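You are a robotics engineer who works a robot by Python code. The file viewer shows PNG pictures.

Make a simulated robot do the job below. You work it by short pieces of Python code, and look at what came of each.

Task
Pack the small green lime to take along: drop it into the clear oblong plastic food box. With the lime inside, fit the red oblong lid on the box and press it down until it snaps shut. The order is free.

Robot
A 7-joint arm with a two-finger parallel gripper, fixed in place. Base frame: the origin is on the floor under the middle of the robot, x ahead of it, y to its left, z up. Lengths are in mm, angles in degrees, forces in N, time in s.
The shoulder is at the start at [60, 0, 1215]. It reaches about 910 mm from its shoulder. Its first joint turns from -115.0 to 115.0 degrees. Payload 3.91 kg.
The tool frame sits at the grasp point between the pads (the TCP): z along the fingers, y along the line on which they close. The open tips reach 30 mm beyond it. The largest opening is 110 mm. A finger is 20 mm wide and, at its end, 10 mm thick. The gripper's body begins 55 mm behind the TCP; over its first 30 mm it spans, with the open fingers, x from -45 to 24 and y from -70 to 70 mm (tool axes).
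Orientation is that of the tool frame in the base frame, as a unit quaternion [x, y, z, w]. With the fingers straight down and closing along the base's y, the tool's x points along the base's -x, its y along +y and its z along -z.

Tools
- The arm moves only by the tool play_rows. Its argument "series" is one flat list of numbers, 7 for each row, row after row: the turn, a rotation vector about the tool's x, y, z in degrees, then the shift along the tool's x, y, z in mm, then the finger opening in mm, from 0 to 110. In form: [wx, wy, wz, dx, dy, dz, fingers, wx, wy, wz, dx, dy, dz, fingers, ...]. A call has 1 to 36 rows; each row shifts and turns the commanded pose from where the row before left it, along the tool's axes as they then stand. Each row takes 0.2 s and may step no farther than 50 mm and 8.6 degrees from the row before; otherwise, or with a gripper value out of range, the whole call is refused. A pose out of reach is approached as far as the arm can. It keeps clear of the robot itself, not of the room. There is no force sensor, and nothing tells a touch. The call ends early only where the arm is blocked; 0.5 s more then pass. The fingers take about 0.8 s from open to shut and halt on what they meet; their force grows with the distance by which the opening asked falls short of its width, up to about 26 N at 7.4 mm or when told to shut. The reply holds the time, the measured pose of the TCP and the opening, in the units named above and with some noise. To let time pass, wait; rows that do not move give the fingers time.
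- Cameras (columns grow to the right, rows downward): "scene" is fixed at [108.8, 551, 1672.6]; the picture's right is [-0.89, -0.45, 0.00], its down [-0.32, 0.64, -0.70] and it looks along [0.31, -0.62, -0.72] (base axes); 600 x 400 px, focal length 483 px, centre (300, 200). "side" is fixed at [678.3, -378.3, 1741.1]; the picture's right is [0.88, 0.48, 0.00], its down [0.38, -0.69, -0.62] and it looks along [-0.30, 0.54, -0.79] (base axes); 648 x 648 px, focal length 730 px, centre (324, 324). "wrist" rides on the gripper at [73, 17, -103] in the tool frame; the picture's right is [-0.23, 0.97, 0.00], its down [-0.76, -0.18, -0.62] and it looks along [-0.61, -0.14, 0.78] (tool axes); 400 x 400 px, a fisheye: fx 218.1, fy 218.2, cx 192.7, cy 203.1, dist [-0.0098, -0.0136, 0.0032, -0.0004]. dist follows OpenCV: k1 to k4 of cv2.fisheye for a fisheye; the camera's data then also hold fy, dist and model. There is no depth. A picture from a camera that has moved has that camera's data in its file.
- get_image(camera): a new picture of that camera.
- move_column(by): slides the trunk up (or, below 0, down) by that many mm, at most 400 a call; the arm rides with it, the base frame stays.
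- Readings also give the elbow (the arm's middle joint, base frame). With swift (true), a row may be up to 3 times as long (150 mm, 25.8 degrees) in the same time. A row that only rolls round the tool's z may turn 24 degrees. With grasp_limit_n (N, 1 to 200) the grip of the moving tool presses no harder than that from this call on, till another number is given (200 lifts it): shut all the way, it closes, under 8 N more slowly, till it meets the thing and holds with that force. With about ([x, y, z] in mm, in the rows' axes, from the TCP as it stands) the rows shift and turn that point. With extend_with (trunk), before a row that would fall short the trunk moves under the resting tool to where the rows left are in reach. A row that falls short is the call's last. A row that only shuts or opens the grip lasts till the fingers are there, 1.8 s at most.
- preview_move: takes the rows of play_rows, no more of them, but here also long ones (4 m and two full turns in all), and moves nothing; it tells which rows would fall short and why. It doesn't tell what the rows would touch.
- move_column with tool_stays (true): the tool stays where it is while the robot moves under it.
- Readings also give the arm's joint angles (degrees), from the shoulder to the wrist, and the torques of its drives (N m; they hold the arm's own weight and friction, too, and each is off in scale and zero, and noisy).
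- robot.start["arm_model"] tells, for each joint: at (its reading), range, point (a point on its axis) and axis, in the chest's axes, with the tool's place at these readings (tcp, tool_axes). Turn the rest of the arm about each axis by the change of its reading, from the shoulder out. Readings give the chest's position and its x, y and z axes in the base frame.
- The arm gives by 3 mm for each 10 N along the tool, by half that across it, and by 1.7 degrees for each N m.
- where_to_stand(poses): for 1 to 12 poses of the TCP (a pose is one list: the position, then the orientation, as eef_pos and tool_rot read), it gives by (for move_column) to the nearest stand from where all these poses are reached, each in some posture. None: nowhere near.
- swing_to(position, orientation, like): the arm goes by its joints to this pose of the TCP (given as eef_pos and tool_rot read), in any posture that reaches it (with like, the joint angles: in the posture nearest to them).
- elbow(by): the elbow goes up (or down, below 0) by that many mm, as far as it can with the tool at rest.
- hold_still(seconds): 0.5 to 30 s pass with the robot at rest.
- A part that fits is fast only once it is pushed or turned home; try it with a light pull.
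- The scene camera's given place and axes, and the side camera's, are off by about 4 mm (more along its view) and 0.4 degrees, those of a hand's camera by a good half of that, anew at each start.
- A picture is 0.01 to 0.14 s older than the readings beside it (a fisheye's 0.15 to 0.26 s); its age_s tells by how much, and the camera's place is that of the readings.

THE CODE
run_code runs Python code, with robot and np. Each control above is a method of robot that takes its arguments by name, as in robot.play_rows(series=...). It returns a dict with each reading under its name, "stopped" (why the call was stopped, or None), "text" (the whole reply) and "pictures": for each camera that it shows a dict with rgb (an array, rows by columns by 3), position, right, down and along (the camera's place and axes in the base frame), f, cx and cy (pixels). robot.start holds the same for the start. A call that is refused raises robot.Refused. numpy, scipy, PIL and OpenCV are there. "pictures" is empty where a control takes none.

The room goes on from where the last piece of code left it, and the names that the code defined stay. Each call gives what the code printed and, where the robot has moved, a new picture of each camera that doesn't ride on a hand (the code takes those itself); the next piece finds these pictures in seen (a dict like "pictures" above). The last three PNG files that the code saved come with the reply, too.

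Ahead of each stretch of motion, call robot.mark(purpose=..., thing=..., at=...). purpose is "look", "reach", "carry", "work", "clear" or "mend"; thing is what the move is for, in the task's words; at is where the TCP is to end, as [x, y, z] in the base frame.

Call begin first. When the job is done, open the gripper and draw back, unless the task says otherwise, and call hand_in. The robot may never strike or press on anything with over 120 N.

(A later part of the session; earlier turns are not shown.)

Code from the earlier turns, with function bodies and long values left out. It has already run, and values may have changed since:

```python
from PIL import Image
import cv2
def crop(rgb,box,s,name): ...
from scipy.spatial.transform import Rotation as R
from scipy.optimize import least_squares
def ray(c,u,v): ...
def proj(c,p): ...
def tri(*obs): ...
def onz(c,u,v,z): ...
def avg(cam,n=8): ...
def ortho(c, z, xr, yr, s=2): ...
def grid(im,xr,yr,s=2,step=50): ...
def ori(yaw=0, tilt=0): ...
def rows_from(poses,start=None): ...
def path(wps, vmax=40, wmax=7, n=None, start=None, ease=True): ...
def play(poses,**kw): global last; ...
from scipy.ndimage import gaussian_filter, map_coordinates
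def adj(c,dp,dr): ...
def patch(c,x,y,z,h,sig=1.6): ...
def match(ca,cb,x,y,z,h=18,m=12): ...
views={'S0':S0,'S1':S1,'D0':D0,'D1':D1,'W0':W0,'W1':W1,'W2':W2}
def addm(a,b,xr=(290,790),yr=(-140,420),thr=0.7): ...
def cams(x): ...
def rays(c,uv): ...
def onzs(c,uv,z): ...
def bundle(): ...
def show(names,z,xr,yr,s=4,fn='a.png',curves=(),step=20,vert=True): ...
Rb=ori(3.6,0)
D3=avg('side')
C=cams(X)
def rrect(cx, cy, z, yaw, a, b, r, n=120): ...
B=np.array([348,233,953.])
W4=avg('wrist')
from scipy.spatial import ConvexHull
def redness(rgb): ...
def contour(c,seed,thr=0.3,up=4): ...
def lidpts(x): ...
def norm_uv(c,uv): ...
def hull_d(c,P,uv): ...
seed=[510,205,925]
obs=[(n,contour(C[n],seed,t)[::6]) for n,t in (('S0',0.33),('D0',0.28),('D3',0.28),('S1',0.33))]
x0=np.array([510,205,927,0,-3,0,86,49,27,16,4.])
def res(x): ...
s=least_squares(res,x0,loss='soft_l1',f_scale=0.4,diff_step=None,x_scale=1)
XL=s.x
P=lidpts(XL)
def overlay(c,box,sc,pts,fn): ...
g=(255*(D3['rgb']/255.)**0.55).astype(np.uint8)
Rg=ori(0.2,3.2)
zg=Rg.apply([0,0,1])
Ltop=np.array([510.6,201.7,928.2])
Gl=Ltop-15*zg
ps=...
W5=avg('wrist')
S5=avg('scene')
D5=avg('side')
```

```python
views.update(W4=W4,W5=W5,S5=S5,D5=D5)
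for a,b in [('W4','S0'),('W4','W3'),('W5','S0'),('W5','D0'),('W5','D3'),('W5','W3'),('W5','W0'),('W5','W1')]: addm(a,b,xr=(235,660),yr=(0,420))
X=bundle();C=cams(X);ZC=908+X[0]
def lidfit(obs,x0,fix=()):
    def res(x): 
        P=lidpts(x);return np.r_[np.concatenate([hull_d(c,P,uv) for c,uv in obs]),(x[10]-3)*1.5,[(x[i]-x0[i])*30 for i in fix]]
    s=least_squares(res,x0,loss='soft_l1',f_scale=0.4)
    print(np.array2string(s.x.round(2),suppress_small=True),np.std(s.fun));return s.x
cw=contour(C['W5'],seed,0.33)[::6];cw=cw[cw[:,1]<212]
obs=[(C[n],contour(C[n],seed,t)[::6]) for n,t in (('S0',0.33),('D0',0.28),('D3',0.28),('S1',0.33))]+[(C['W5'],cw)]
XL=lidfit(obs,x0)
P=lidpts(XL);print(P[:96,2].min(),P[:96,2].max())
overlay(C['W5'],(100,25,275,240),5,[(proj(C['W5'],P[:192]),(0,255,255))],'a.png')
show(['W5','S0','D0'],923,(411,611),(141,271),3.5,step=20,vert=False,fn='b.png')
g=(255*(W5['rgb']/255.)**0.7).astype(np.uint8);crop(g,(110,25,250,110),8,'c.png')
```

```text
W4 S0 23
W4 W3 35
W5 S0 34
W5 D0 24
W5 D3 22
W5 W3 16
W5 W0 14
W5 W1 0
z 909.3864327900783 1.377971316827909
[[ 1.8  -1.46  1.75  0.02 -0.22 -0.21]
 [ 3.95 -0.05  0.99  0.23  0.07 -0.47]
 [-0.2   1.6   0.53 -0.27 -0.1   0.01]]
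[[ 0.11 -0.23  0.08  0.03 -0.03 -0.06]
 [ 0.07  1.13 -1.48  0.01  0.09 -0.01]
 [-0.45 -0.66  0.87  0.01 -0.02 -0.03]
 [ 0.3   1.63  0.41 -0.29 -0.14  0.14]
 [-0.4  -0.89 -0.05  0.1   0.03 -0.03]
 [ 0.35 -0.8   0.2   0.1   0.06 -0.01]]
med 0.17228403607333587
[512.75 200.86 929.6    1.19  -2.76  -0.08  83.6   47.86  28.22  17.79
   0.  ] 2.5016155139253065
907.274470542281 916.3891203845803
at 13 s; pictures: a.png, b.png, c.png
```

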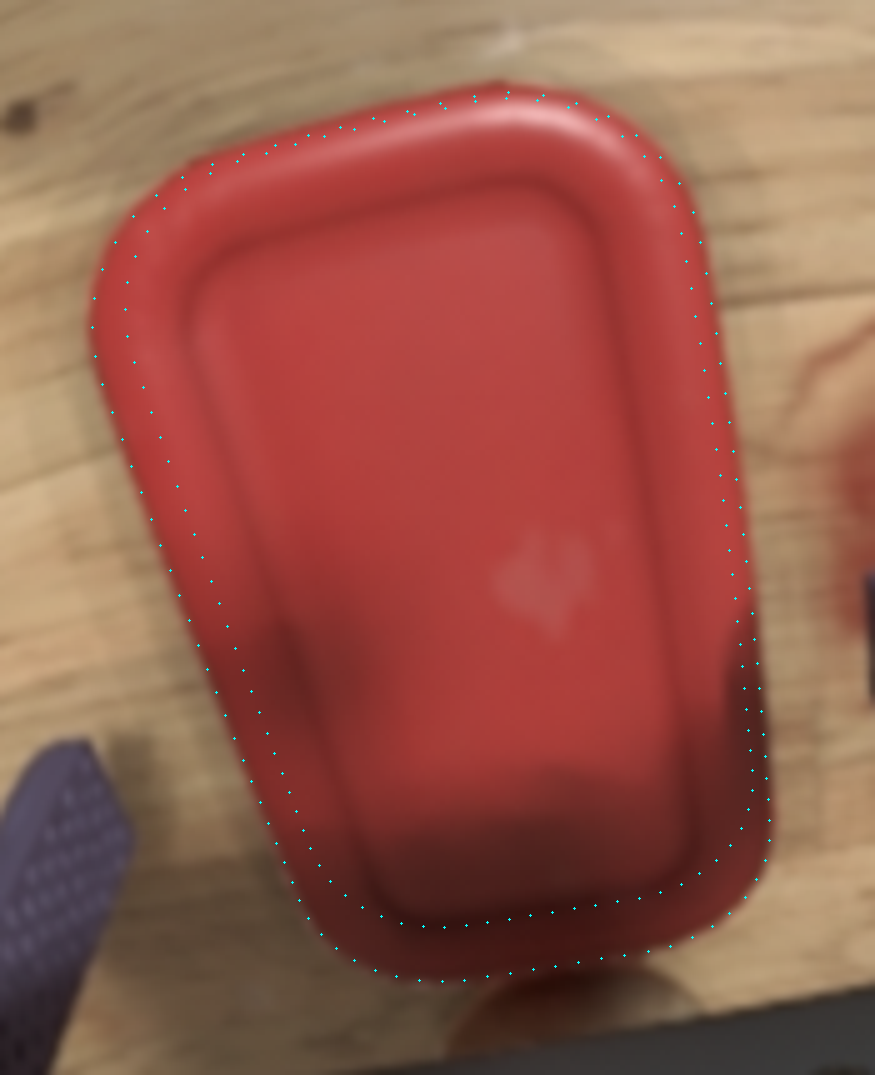

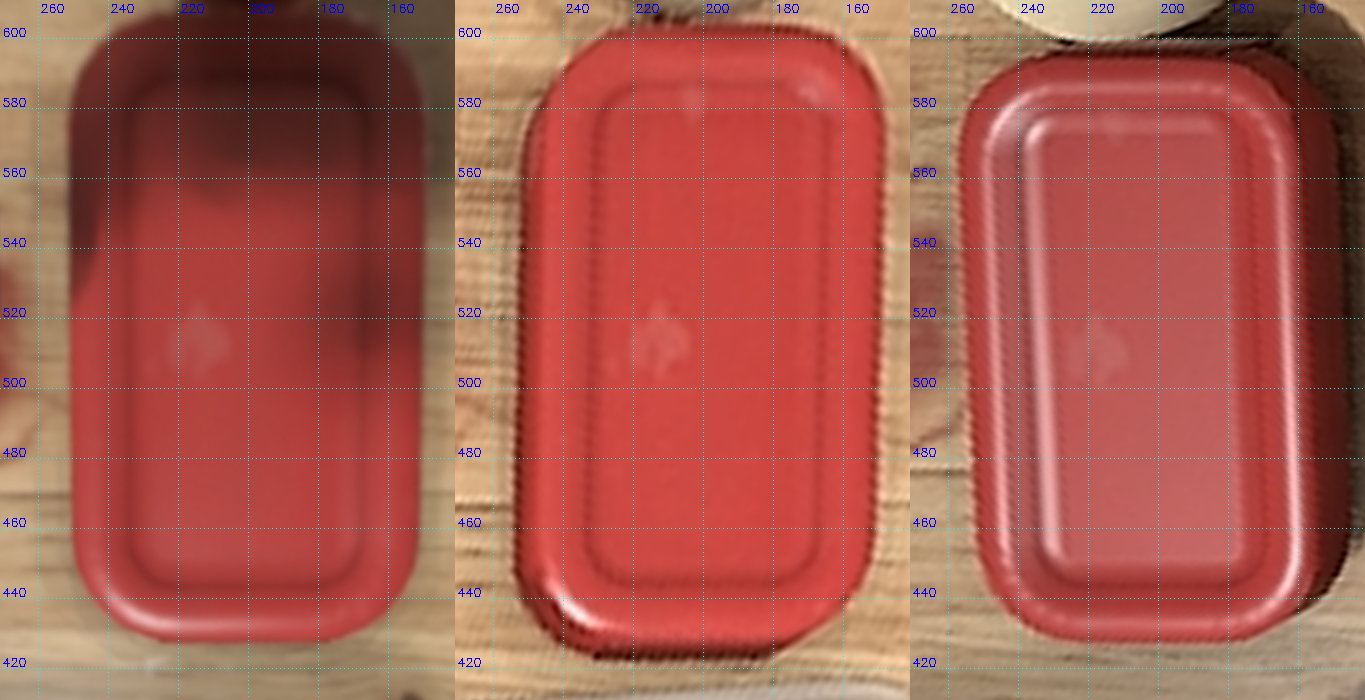

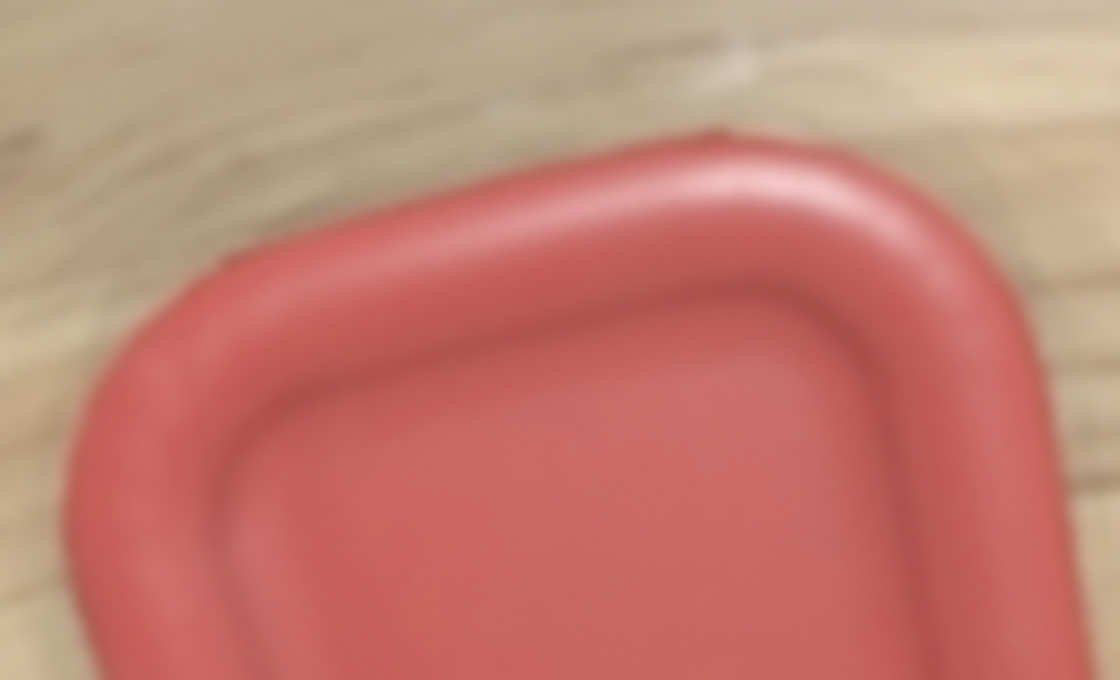

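```python
Rg=ori(0.1,3.2); zg=Rg.apply([0,0,1])
Ltop=np.array([512.0,202.2,929.3])
Gl=Ltop-15*zg
robot.mark(purpose='reach',thing='red oblong lid',at=[float(x) for x in Gl])
play(path([(Gl,Rg,110)],vmax=22))
W6=avg('wrist',4)
crop(W6['rgb'],(0,0,400,400),2,'b.png')
if last['stopped'] is None and abs(last['eef_pos'][2]-Gl[2])<3:
    play([(Gl,Rg,0)],grasp_limit_n=200)
W7=avg('wrist');S7=avg('scene');D7=avg('side')
crop(W7['rgb'],(0,0,400,400),3,'c.png')
crop(D7['rgb'],(330,280,530,430),5,'a.png')
```

```text
stopped None pos [512.1, 201.4, 944.4] err [ 0.9 -0.8  0.1] rot err [-0.    0.34  0.01] grip 109.7 t 14.4
 joints [-26.5, 52.3, -2.6, 105.1, 2.3, 20.0, 22.6] torq [0.62, -28.77, -0.9, -2.77, -0.03, -0.26, 0.19] elbow [354.5, 148.4, 1422.2] chest [0.2, 0.2, 1215.5]
stopped None pos [512.5, 201.5, 944.3] err [ 1.3 -0.7  0. ] rot err [-0.    0.34  0.01] grip 97.0 t 15.4
 joints [-26.5, 52.4, -2.6, 105.0, 2.3, 20.1, 22.6] torq [0.45, -28.7, -1.37, -2.86, -0.07, -0.17, 0.15] elbow [360.0, 146.2, 1423.5] chest [0.2, 0.1, 1215.5]
at 15 s; pictures: scene, side, b.png, c.png, a.png
```

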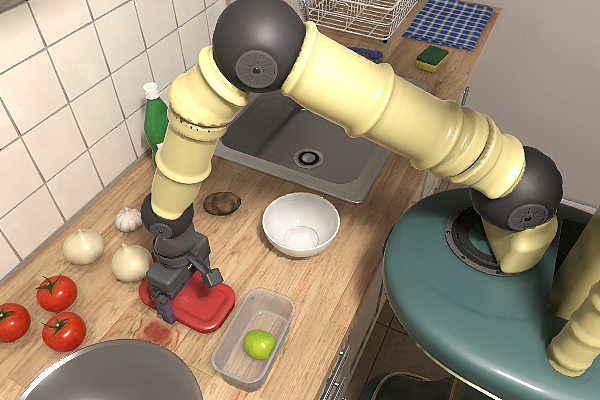

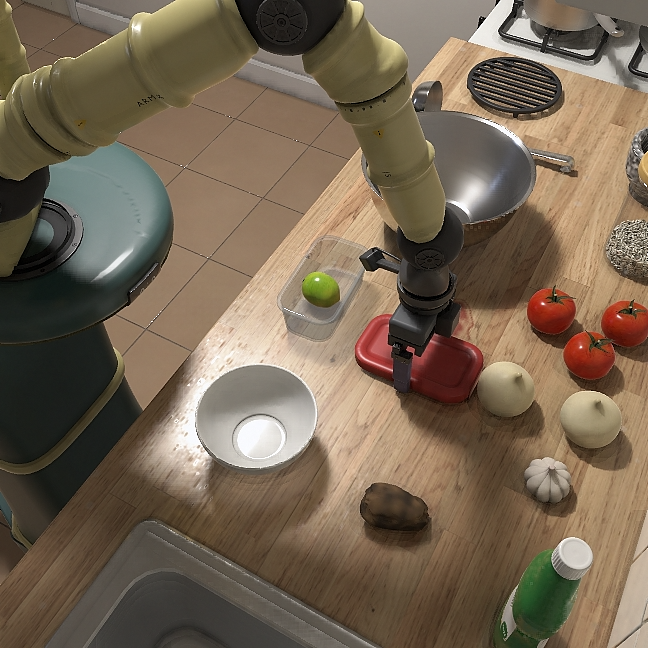

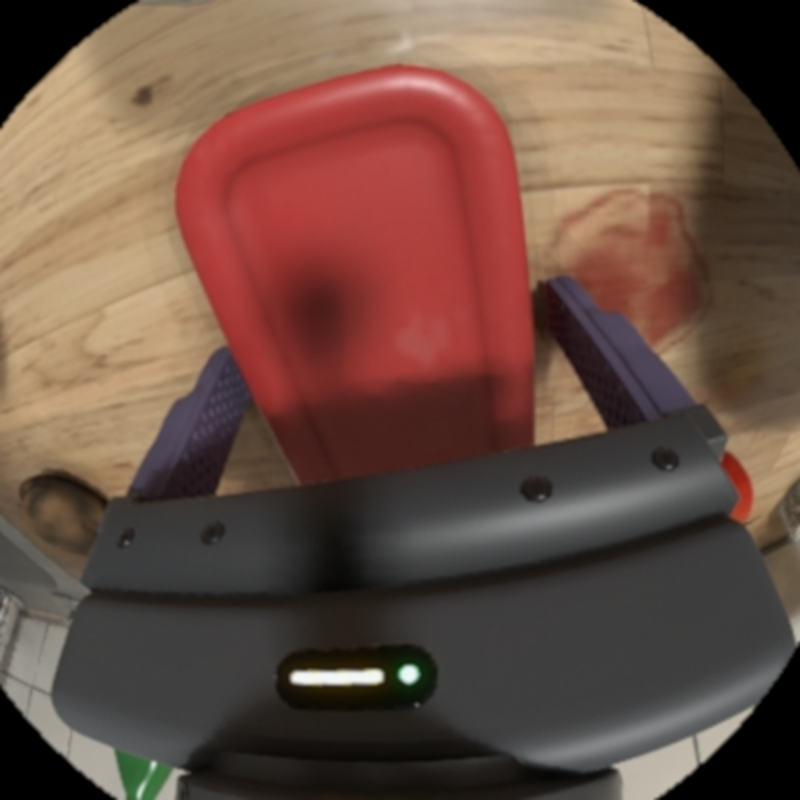

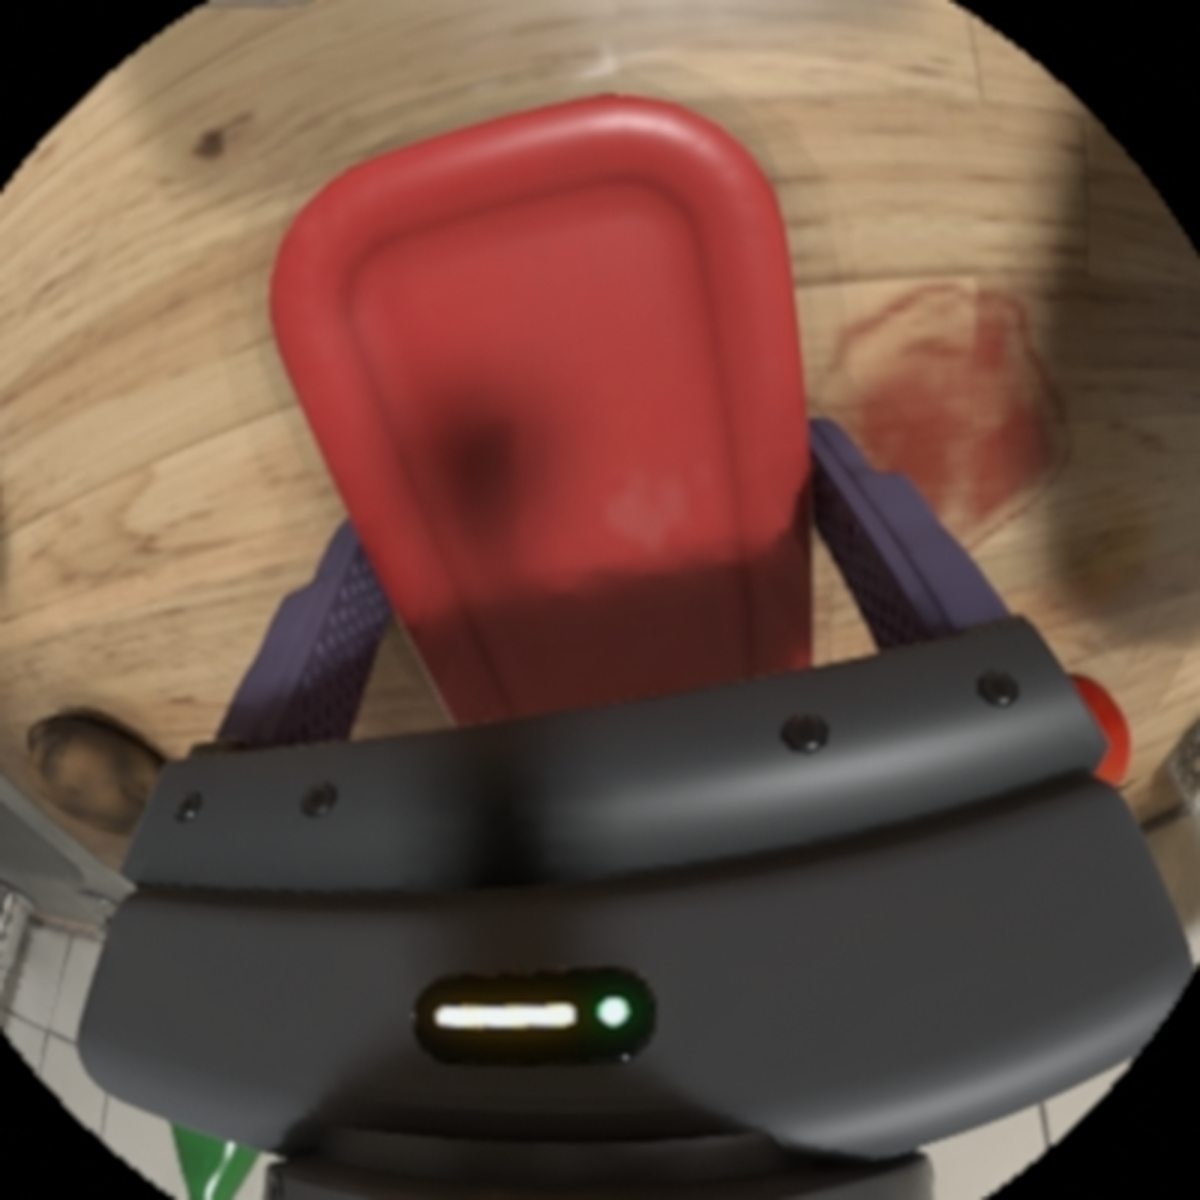

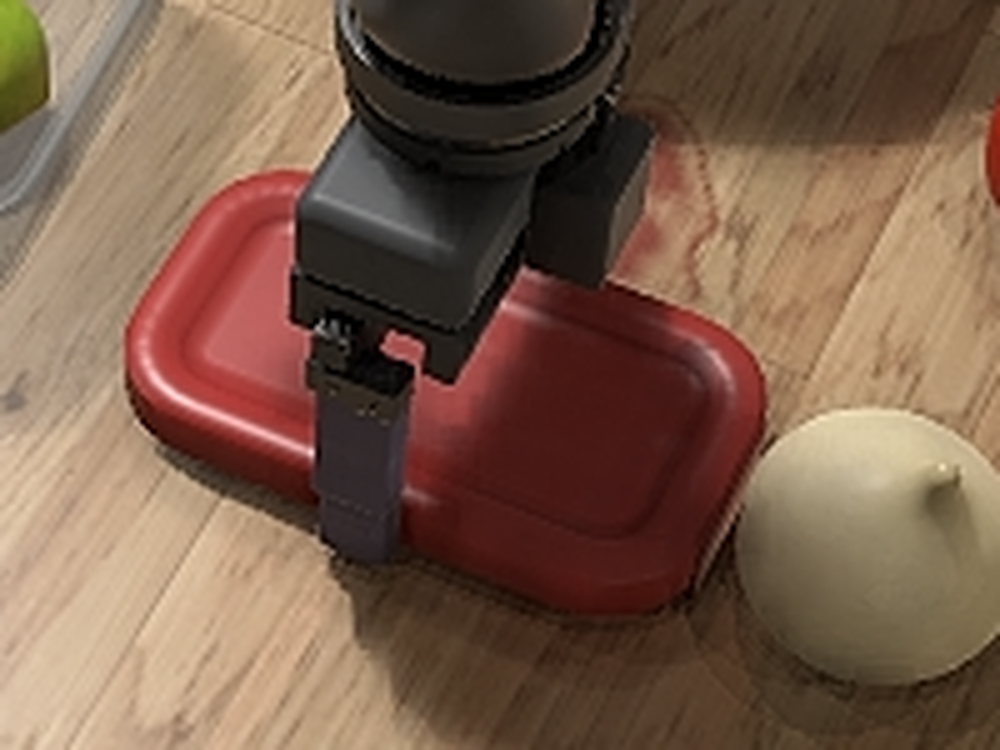

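```python
Rp=ori(93.6,0)
H=np.array([348,233,1022.])
robot.mark(purpose='carry',thing='red oblong lid',at=[348,233,990])
ps=path([(Gl+[-8,0,12],Rg,0),(Gl+[-22,2,62],ori(8,3),0),(np.array([440,212,1040.]),ori(42,1.5),0),(np.array([370,228,1040.]),ori(82,0),0),(H,Rp,0)],vmax=30,wmax=7.5)
print(len(ps),robot.preview_move(series=rows_from(ps))['text'])
play(ps)
W8=avg('wrist');S8=avg('scene');D8=avg('side')
crop(W8['rgb'],(0,0,400,400),3,'c.png')
crop(D8['rgb'],(250,200,410,360),6,'a.png')
crop(S8['rgb'],(180,260,330,400),7,'b.png')
```

```text
16 every row is in reach
stopped None pos [347.7, 233.0, 1021.9] err [-0.3  0.  -0.1] rot err [-0.   -0.   -0.11] grip 97.0 t 19.1
 joints [-25.9, 34.9, 16.2, 129.9, -29.9, 18.5, -25.7] torq [0.27, -21.91, 1.1, -2.11, 0.06, -0.13, 0.15] elbow [282.2, 119.4, 1510.1] chest [0.2, 0.2, 1215.5]
at 19 s; pictures: scene, side, c.png, a.png, b.png
```

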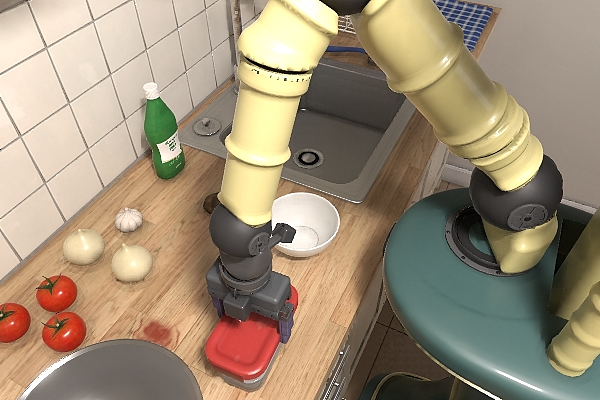

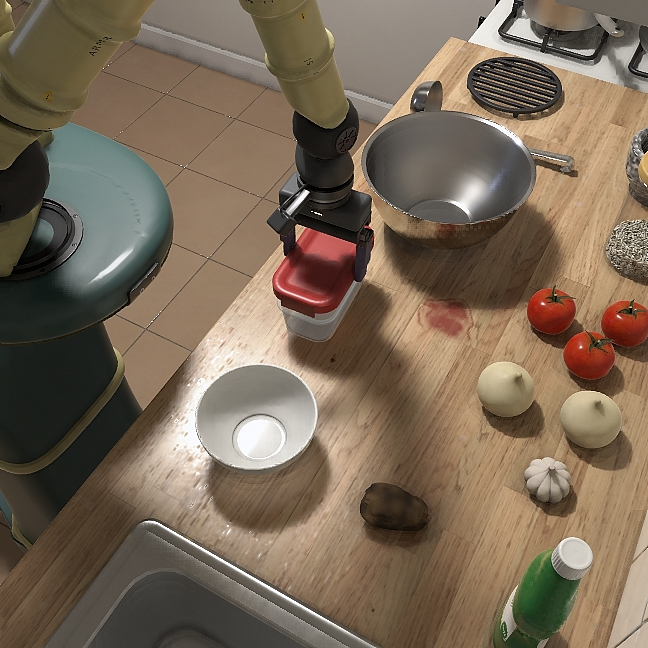

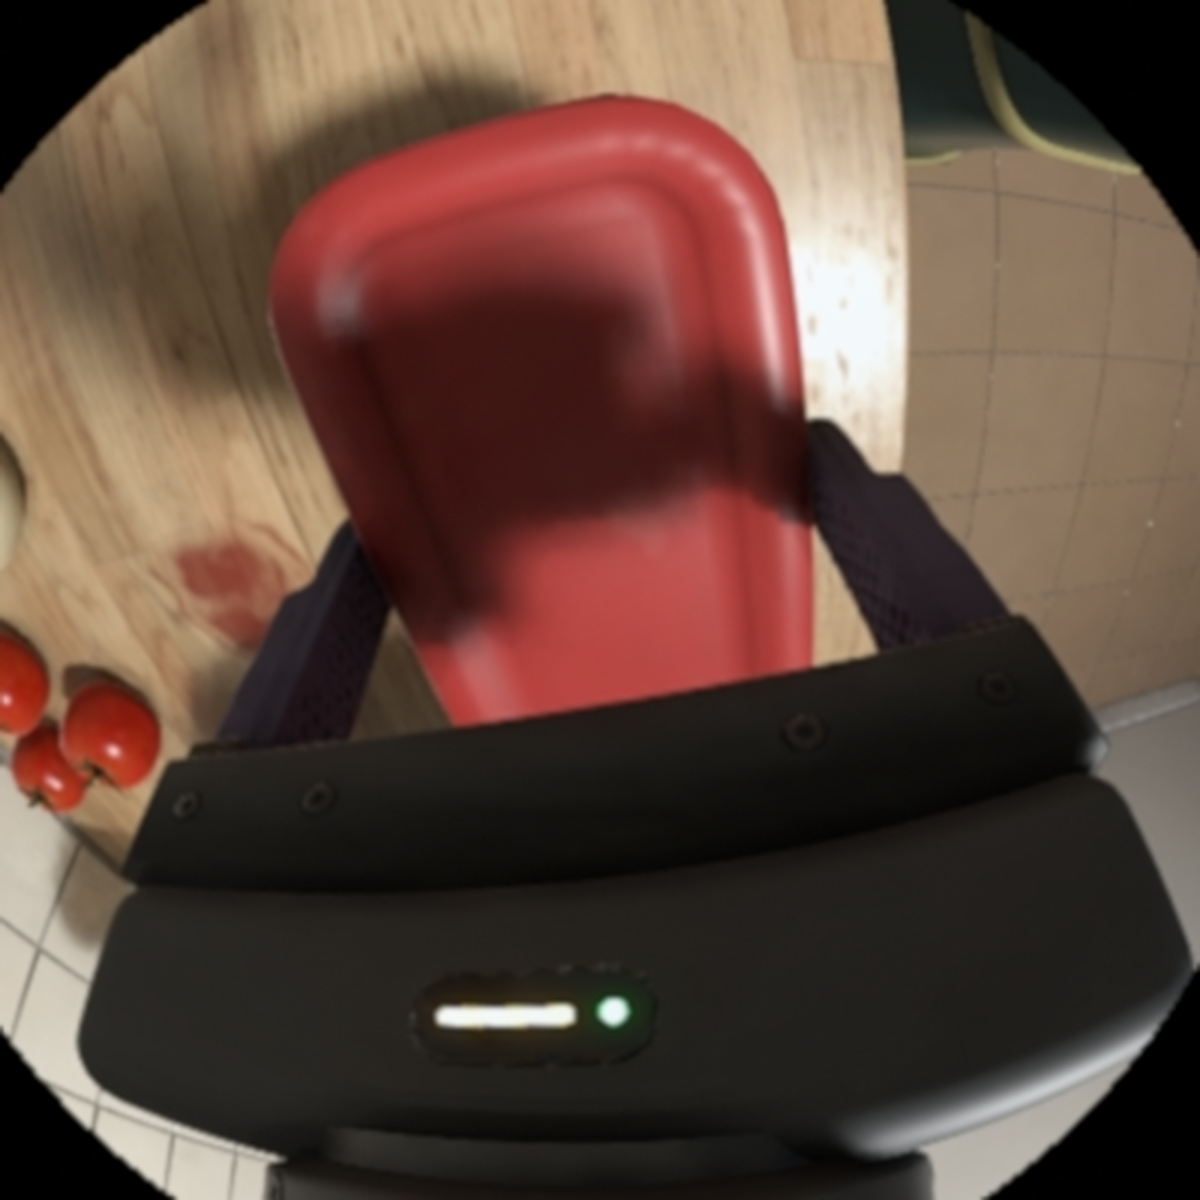

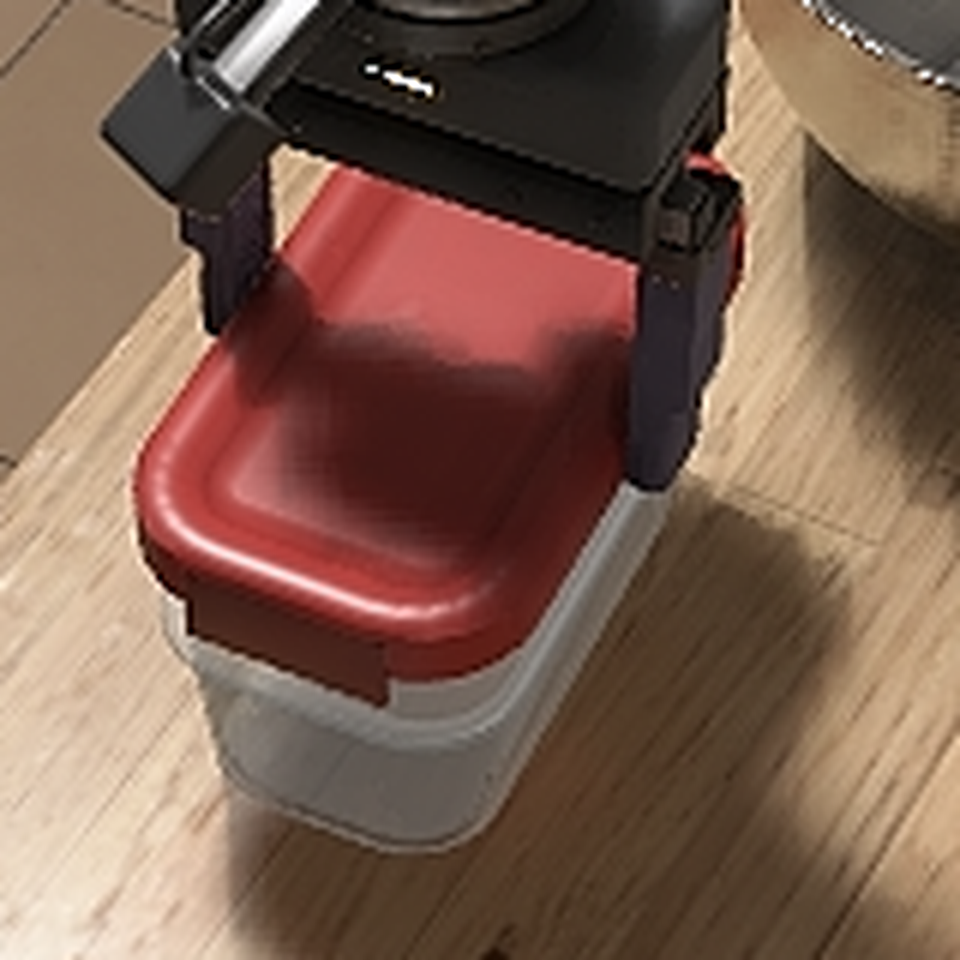

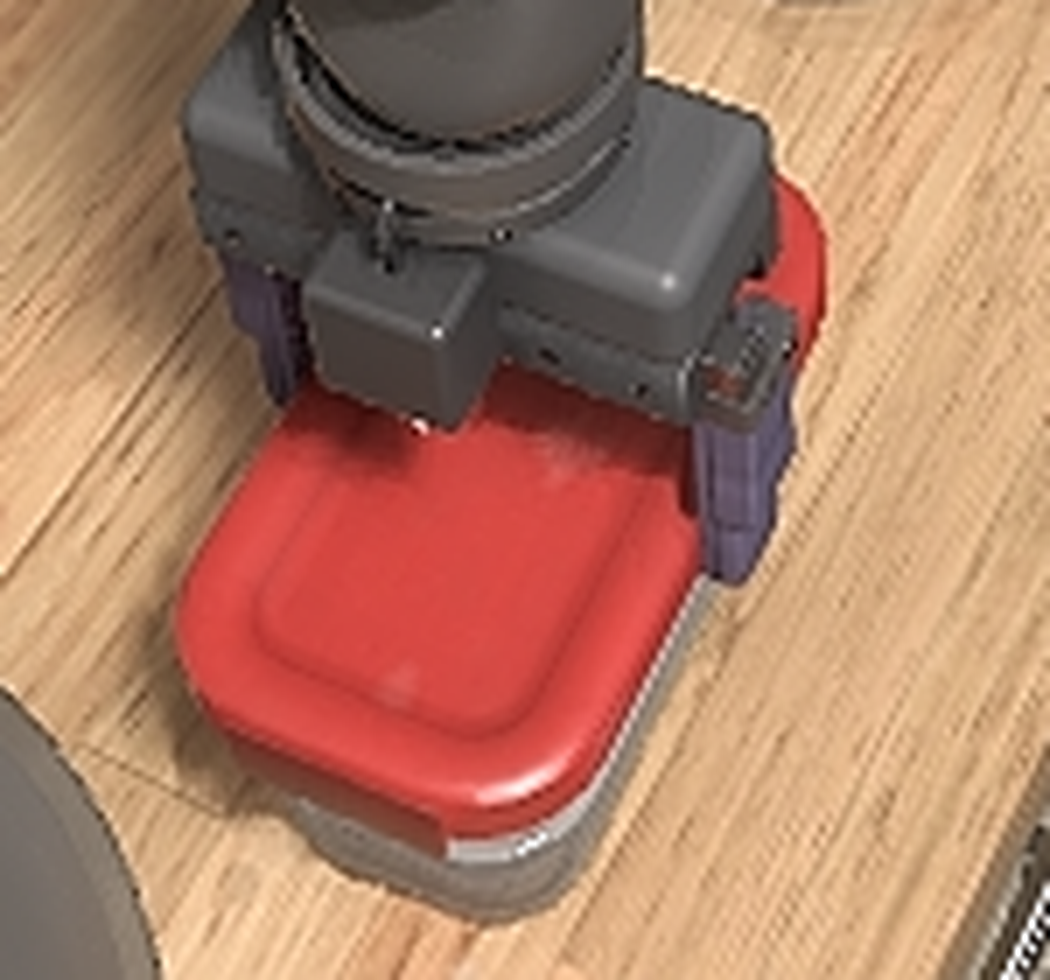

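```python
def corr(c,k):
    return adj(c,*{'S':(X[1:4],X[4:7]),'D':(X[7:10],X[10:13]),'W':(X[13:16],X[16:19])}[k])
def redcont(c,thr,box,up=4):
    r=cv2.resize(redness(c['rgb']),None,fx=up,fy=up,interpolation=cv2.INTER_CUBIC)
    m=(r>thr).astype(np.uint8);mm=np.zeros_like(m);mm[box[1]*up:box[3]*up,box[0]*up:box[2]*up]=1
    m=cv2.morphologyEx(m*mm,cv2.MORPH_OPEN,np.ones((7,7),np.uint8))
    cs,_=cv2.findContours(m,cv2.RETR_EXTERNAL,cv2.CHAIN_APPROX_NONE)
    return np.vstack([(k[:,0,:]+0.5)/up for k in cs if len(k)>60])
def edgepts(c,P,thr_frac=0.5,rng=4,minb=55):
    # subpixel silhouette points by search along the model's outline
    q=(P-c['position'])@np.array([c['right'],c['down'],c['along']]).T
    H=ConvexHull(q[:,:2]/q[:,2:]);V=P[H.vertices];uv=proj(c,V)
    uv=np.vstack([uv,uv[:1]]);L=np.r_[0,np.cumsum(np.linalg.norm(np.diff(uv,axis=0),axis=1))]
    t=np.arange(0,L[-1],1.5);pts=np.c_[np.interp(t,L,uv[:,0]),np.interp(t,L,uv[:,1])]
    tg=np.roll(pts,-1,0)-np.roll(pts,1,0);nr=np.c_[tg[:,1],-tg[:,0]];nr/=np.linalg.norm(nr,axis=1)[:,None]
    if ((pts-pts.mean(0))*nr).sum()<0: nr=-nr
    f=c['rgb'].astype(float);out=[];ss=np.arange(-rng,rng+.01,.25)
    for p,n in zip(pts,nr):
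        s=p+ss[:,None]*n-0.5
        pr=np.stack([map_coordinates(f[...,k],[s[:,1],s[:,0]],order=1,mode='nearest') for k in range(3)],1)
        rd=(pr[:,0]-pr[:,1])/(pr[:,0]+pr[:,1]+6)
        if rd[:2].mean()<0.33 or rd[-2:].mean()>0.22 or pr[-3:,1].mean()<minb or pr[-3:,2].mean()>pr[-3:,0].mean()+5: continue
        g=np.gradient(pr[:,1]); k=g.argmax()
        if k<3 or k>len(ss)-4: continue
        w=np.clip(g[k-3:k+4],0,None); out.append(p+n*(w@ss[k-3:k+4])/w.sum())
    return np.array(out)
def lidpts2(x):
    cx,cy,cz,rx,ry,rz,a,b,r,h,e=x
    P=[rrect(0,0,-h,0,b,a,r,128)[0]]
    for t in (0,30,60,90):
        d=e*(1-np.cos(np.radians(t)))
        P.append(rrect(0,0,-e+e*np.sin(np.radians(t)),0,b-d,a-d,r-d,128)[0])
    return (R.from_euler('z',rz,degrees=True)*R.from_rotvec([rx,ry,0],degrees=True)).apply(np.vstack(P))+[cx,cy,cz]
def local(x,P): return (R.from_euler('z',x[5],degrees=True)*R.from_rotvec([x[3],x[4],0],degrees=True)).inv().apply(P-x[:3])
def notab(c,x,uv):
    # drop outline points at the end flaps
    Q=R.from_euler('z',x[5],degrees=True)*R.from_rotvec([x[3],x[4],0],degrees=True);keep=np.ones(len(uv),bool)
    for sx in (-1,1):
        T=Q.apply([[sx*(x[6]+1.5),y,z] for y in np.linspace(-27,27,28) for z in np.linspace(-x[9]-8,-x[9]+2,6)])+x[:3]
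        t=proj(c,T);keep&=np.linalg.norm(uv[:,None]-t[None],axis=2).min(1)>2.5
    return uv[keep]
# joint fit: shape shared by the lid on the counter and in the hand
sets=[([C['S0'],C['D0'],C['W5'],corr(W6,'W')],np.array([512.5,201,930.5,0,-3,0.])),([corr(S8,'S'),corr(D8,'D'),corr(W8,'W')],np.array([348,233,1008.,0,0,93.6]))]
shape=np.array([84.5,48.6,28,17,3.])
z=np.r_[sets[0][1],sets[1][1],shape]
for it in range(3):
    O=[]
    for k,(cs,_) in enumerate(sets):
        x=np.r_[z[6*k:6*k+6],z[12:]];P=lidpts2(x)
        O.append([(c,notab(c,x,edgepts(c,P,rng=(7 if c.get('model') else 3.5)))) for c in cs])
    def res(z):
        r=[]
        for k,o in enumerate(O):
            P=lidpts2(np.r_[z[6*k:6*k+6],z[12:]]);r+=[hull_d(c,P,uv)*(0.35 if c.get('model') else 1) for c,uv in o]
        return np.r_[np.concatenate(r),(z[16]-3)*1]
    s=least_squares(res,z,loss='soft_l1',f_scale=0.3);z=s.x
    print(np.array2string(z.round(2),suppress_small=True),np.std(s.fun).round(2))
ZL=z;x=np.r_[z[6:12],z[12:]];P=lidpts2(x)
for (c,uv),box,sc,fn in zip(O[1],[(190,270,320,400),(255,205,395,345),(70,15,300,260)],[7,7,4],['a.png','b.png','c.png']):
    overlay(c,box,sc,[(proj(c,P[:256]),(0,255,255)),(uv,(255,255,0))],fn)
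```

```text
[ 512.84  200.84  930.43   -0.06   -2.76    0.22  347.95  234.01 1010.32
    3.31    0.22   93.41   85.79   48.86   31.07   17.33    2.93] 0.49
[ 513.01  200.84  930.08   -0.16   -2.68    0.17  347.75  233.97 1009.55
    1.93   -0.27   93.44   85.86   48.92   30.76   16.57    2.9 ] 0.52
[ 513.05  200.97  929.89   -0.57   -2.71    0.2   347.7   233.94 1009.17
    1.6    -0.38   93.55   86.08   48.95   31.08   15.96    2.87] 0.54
at 19 s; pictures: a.png, b.png, c.png
```

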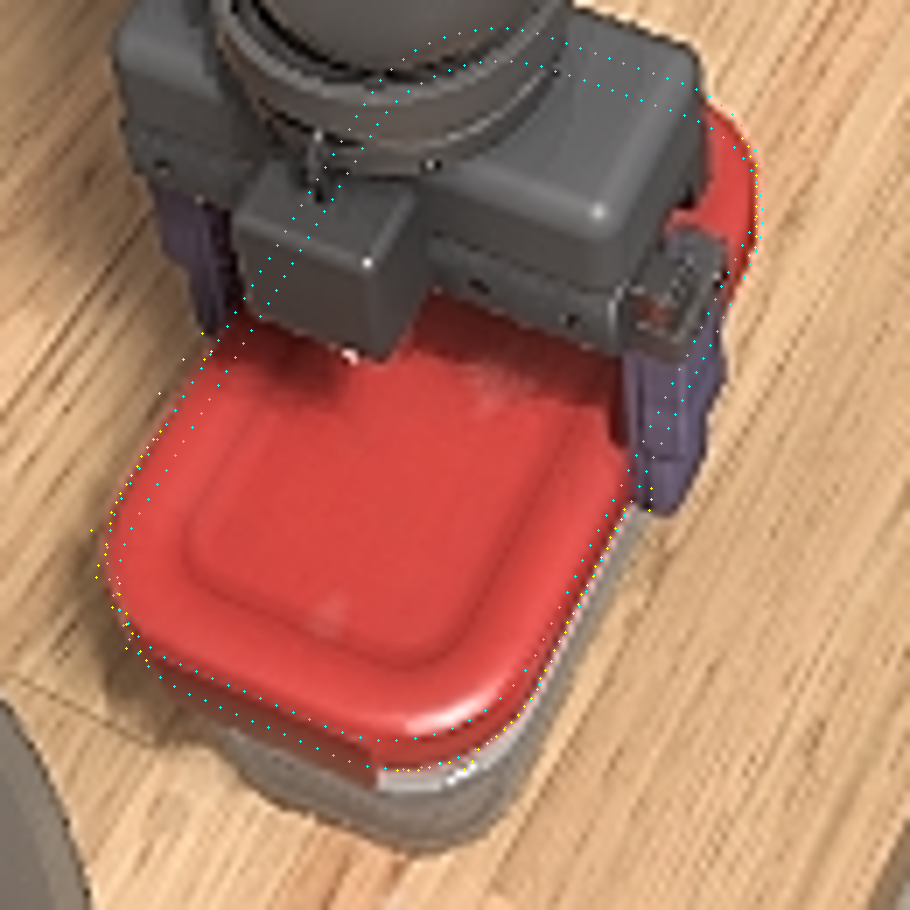

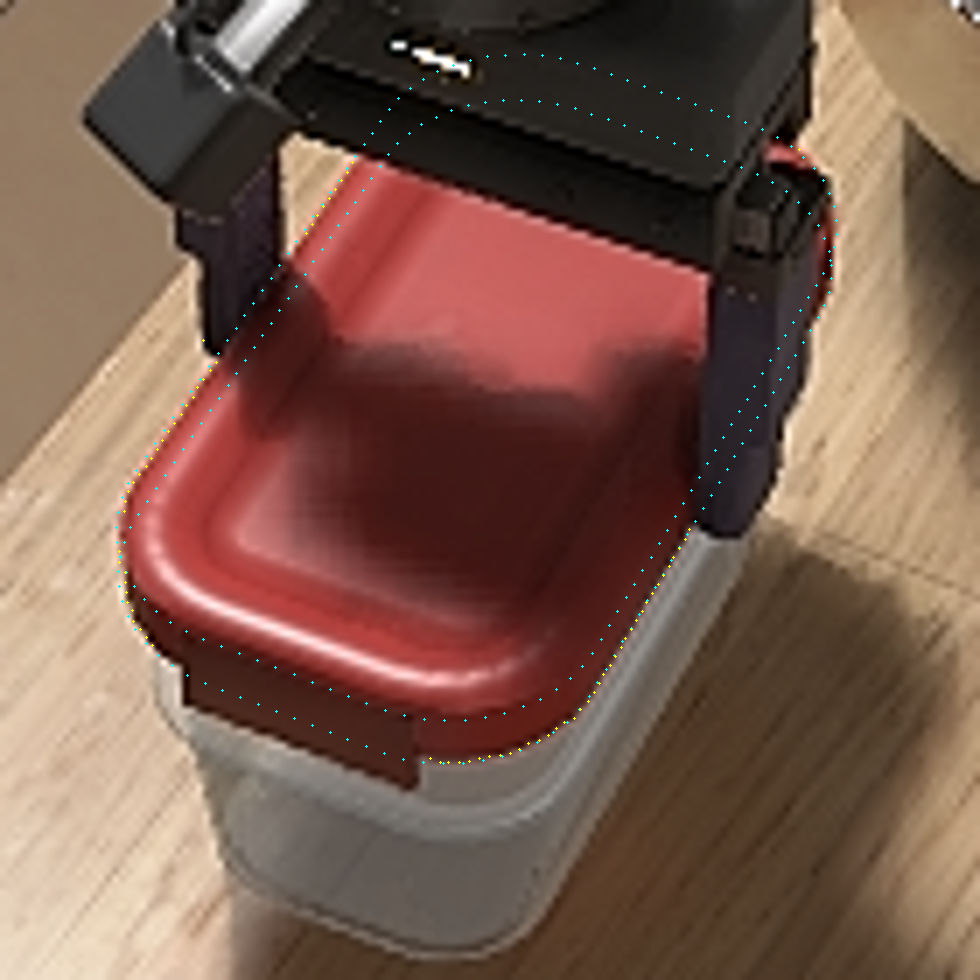

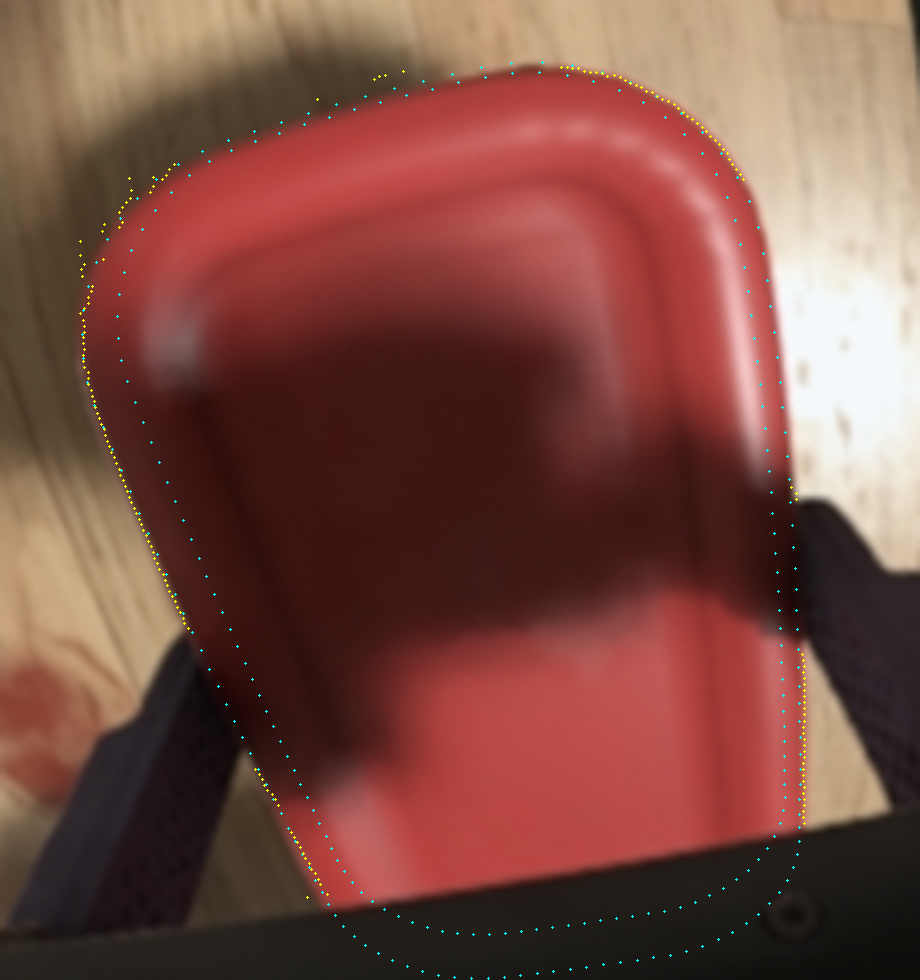

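```python
def rimobs(c,x,rng=4.5):
    P,N=rrect(*x,n=160);f=c['rgb'].astype(float);sat=(f[...,0]-f[...,2])/(f[...,0]+f[...,2]+6)
    ss=np.arange(-rng,rng+.01,.25);out=[]
    for p,n in zip(P,N):
        uv=proj(c,p+ss[:,None]*n)
        if uv.min()<2 or uv[:,0].max()>f.shape[1]-2 or uv[:,1].max()>f.shape[0]-2: continue
        pr=gaussian_filter(map_coordinates(sat,[uv[:,1]-.5,uv[:,0]-.5],order=1),2)
        br=map_coordinates(f[...,1],[uv[:,1]-.5,uv[:,0]-.5],order=1)
        if pr[-3:].mean()<0.17 or pr[-3:].mean()>0.35 or pr.min()<-0.03 or br.min()<70: continue
        g=np.gradient(pr);k=g.argmax()
        if k<4 or k>len(ss)-5 or g[k]<0.006: continue
        w=np.clip(g[k-4:k+5],0,None);out.append(proj(c,p+n*(w@ss[k-4:k+5])/w.sum())[0])
    return np.array(out)
def sdf(x,q):
    cx,cy,cz,yaw,a,b,r=x
    l=R.from_euler('z',-yaw,degrees=True).apply(q-[cx,cy,cz])[:,:2]
    d=np.abs(l)-[b-r,a-r]
    return np.linalg.norm(np.maximum(d,0),axis=1)+np.minimum(d.max(1),0)-r
def rimfit(cs,x):
    for it in range(3):
        O=[(c,rimobs(c,x)) for c in cs]
        s=least_squares(lambda x:np.concatenate([sdf(x,onzs(c,uv,x[2])) for c,uv in O if len(uv)]),x,loss='soft_l1',f_scale=0.4);x=s.x
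    print(np.array2string(x.round(2),suppress_small=True),np.std(s.fun).round(2),[len(u) for _,u in O]);return x,O
xb=np.array([348.5,233,966,3.6,82.5,45.5,27.])
rimfit([C['S0'],C['D0']],xb)
rimfit([C['S5'],C['D5']],xb)
rimfit([corr(S7,'S'),C['D5']],xb)
rimfit([C['W3'],C['W4'],C['W5']],xb)
XB,O=rimfit([C['S5'],C['D5'],C['W3'],C['W4']],xb)
rim=rrect(*XB)[0]
show(['S5','D5','W3'],XB[2],(291,411),(131,341),4,curves=[rim],step=0)
overlay(corr(D8,'D'),(255,205,395,345),7,[(proj(corr(D8,'D'),rim),(0,0,255))],'b.png')
```

```text
[349.72 231.93 964.31   4.86  81.55  46.38  28.28] 1.34 [130, 28]
[348.04 233.39 967.19   4.71  81.31  46.29  28.39] 1.36 [127, 20]
[347.97 233.39 967.32   4.69  81.27  46.32  28.43] 1.34 [127, 20]
[349.85 233.   968.94   3.97  80.74  45.03  25.5 ] 0.57 [96, 44, 18]
[349.33 233.14 968.78   3.91  80.79  44.43  25.31] 0.63 [97, 14, 96, 45]
at 19 s; pictures: a.png, b.png
```

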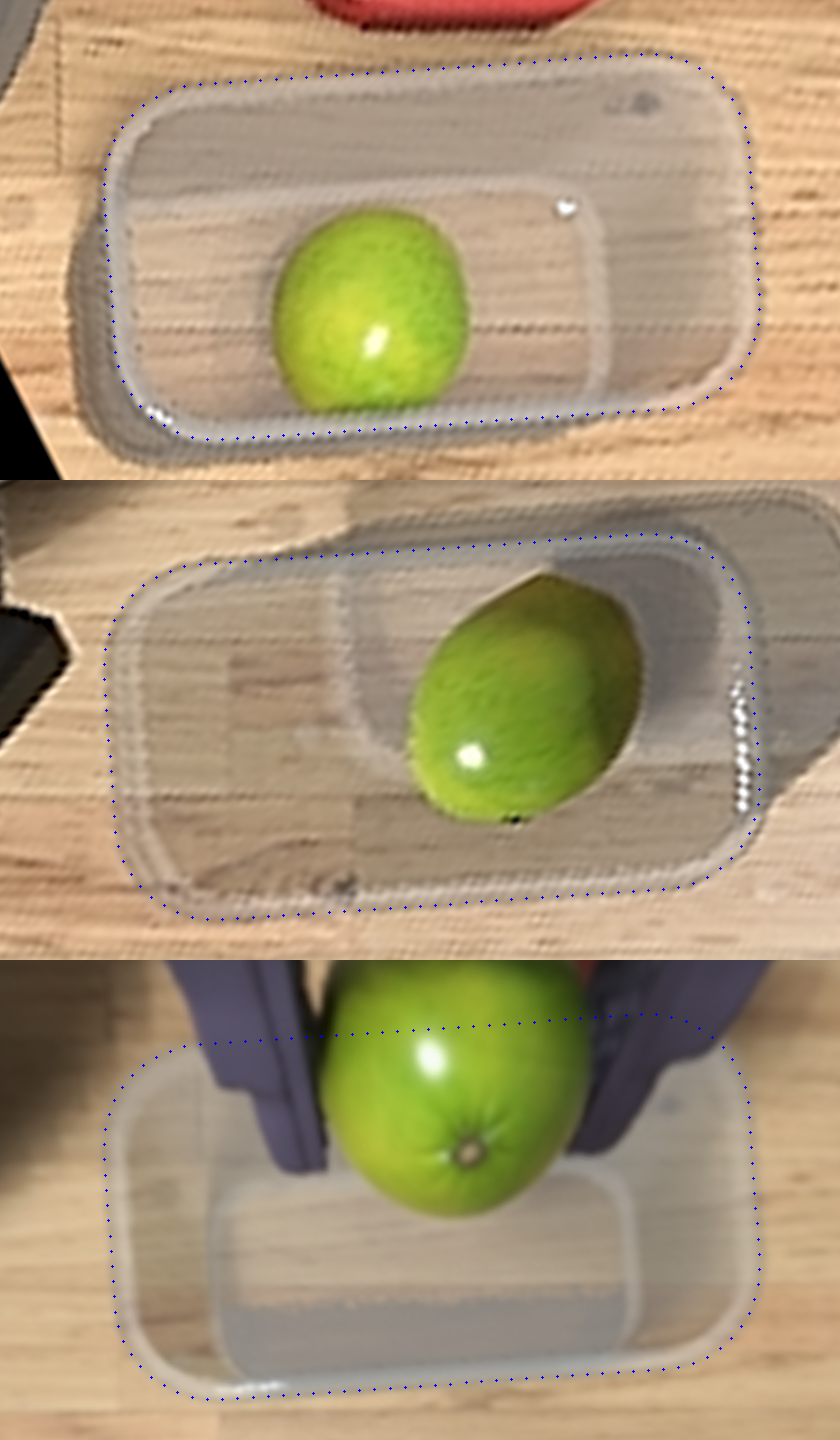

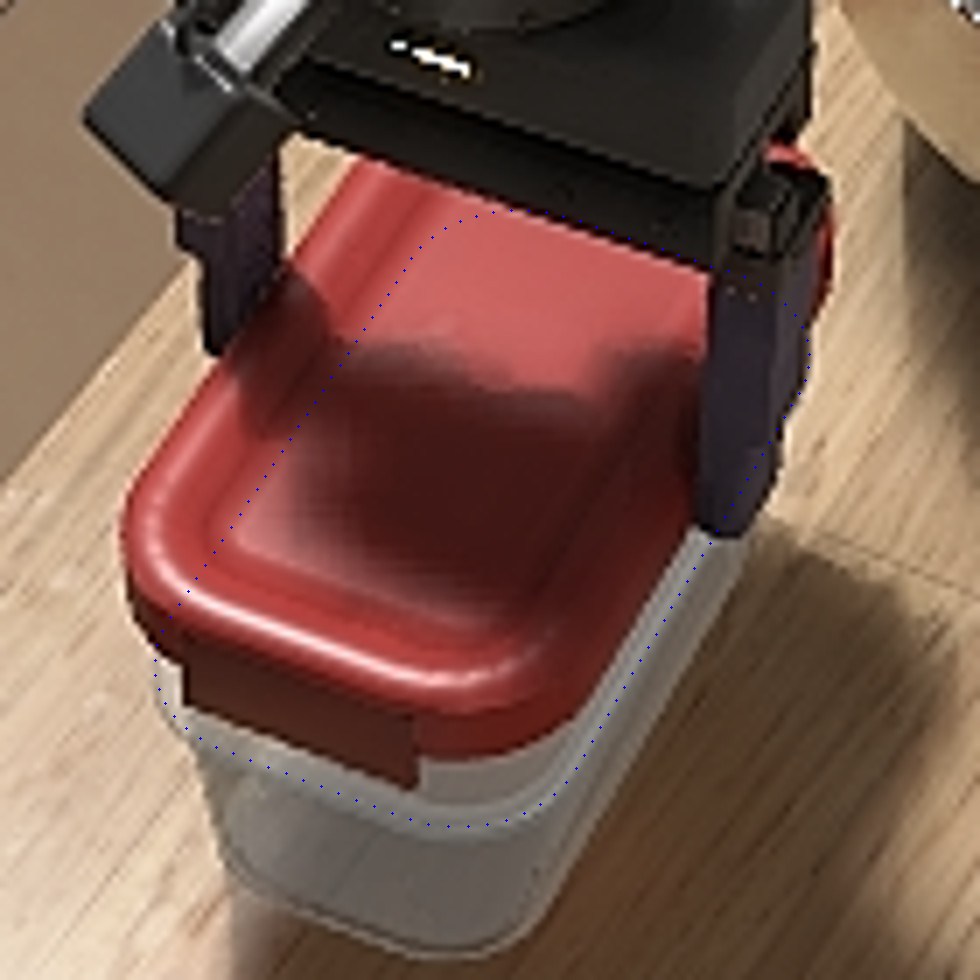

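```python
Rp=ori(93.85,0)
T=np.array([349.6,232.2,990.])
robot.mark(purpose='carry',thing='red oblong lid',at=[float(v) for v in T])
play([(np.array([349,232.5,1016.]),Rp,0),(T+[0,0,16],Rp,0),(T+[0,0,9],Rp,0),(T+[0,0,4],Rp,0),(T,Rp,0)])
def look(tag):
    global Wn,Sn,Dn
    Wn=corr(avg('wrist'),'W');Sn=corr(avg('scene'),'S');Dn=corr(avg('side'),'D')
    shots[tag]=(Sn,Dn,Wn,last)
shots={}
def fitlid(cs,x6,rollw=1.0):
    x6=np.array(x6,float)
    for it in range(3):
        x=np.r_[x6,ZL[12:]];P=lidpts2(x)
        O=[(c,notab(c,x,e)) for c in cs for e in [edgepts(c,P,rng=(7 if c.get('model') else 3.5))] if len(e)>5]
        s=least_squares(lambda y:np.r_[np.concatenate([hull_d(c,lidpts2(np.r_[y,ZL[12:]]),uv)*(0.35 if c.get('model') else 1) for c,uv in O]),y[3]*rollw],x6,loss='soft_l1',f_scale=0.3);x6=s.x
    print('lid',np.array2string(x6.round(2),suppress_small=True),np.std(s.fun).round(2));return np.r_[x6,ZL[12:]]
look('set')
x=fitlid([Sn,Dn,Wn],[349.5,233,977,0,0,93.8])
crop(Dn['rgb'],(255,215,395,355),7,'a.png');crop(Sn['rgb'],(190,270,320,400),7,'b.png')
Image.fromarray(np.hstack([cv2.resize(W8['rgb'],None,fx=1.5,fy=1.5),cv2.resize(Wn['rgb'],None,fx=1.5,fy=1.5)])).save('c.png')
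```

```text
stopped None pos [349.6, 232.2, 991.4] err [0.  0.  1.4] rot err [-0.24 -0.09  0.04] grip 97.0 t 20.3
 joints [-29.6, 39.4, 11.4, 129.6, -32.4, 13.9, -23.8] torq [0.12, -19.93, -0.29, -1.59, -0.15, -0.25, 0.18] elbow [297.3, 145.8, 1492.5] chest [-0.2, 0.1, 1215.6]
lid [349.71 232.41 978.27   2.01  -1.21  93.8 ] 0.77
at 20 s; pictures: scene, side, a.png, b.png, c.png
```

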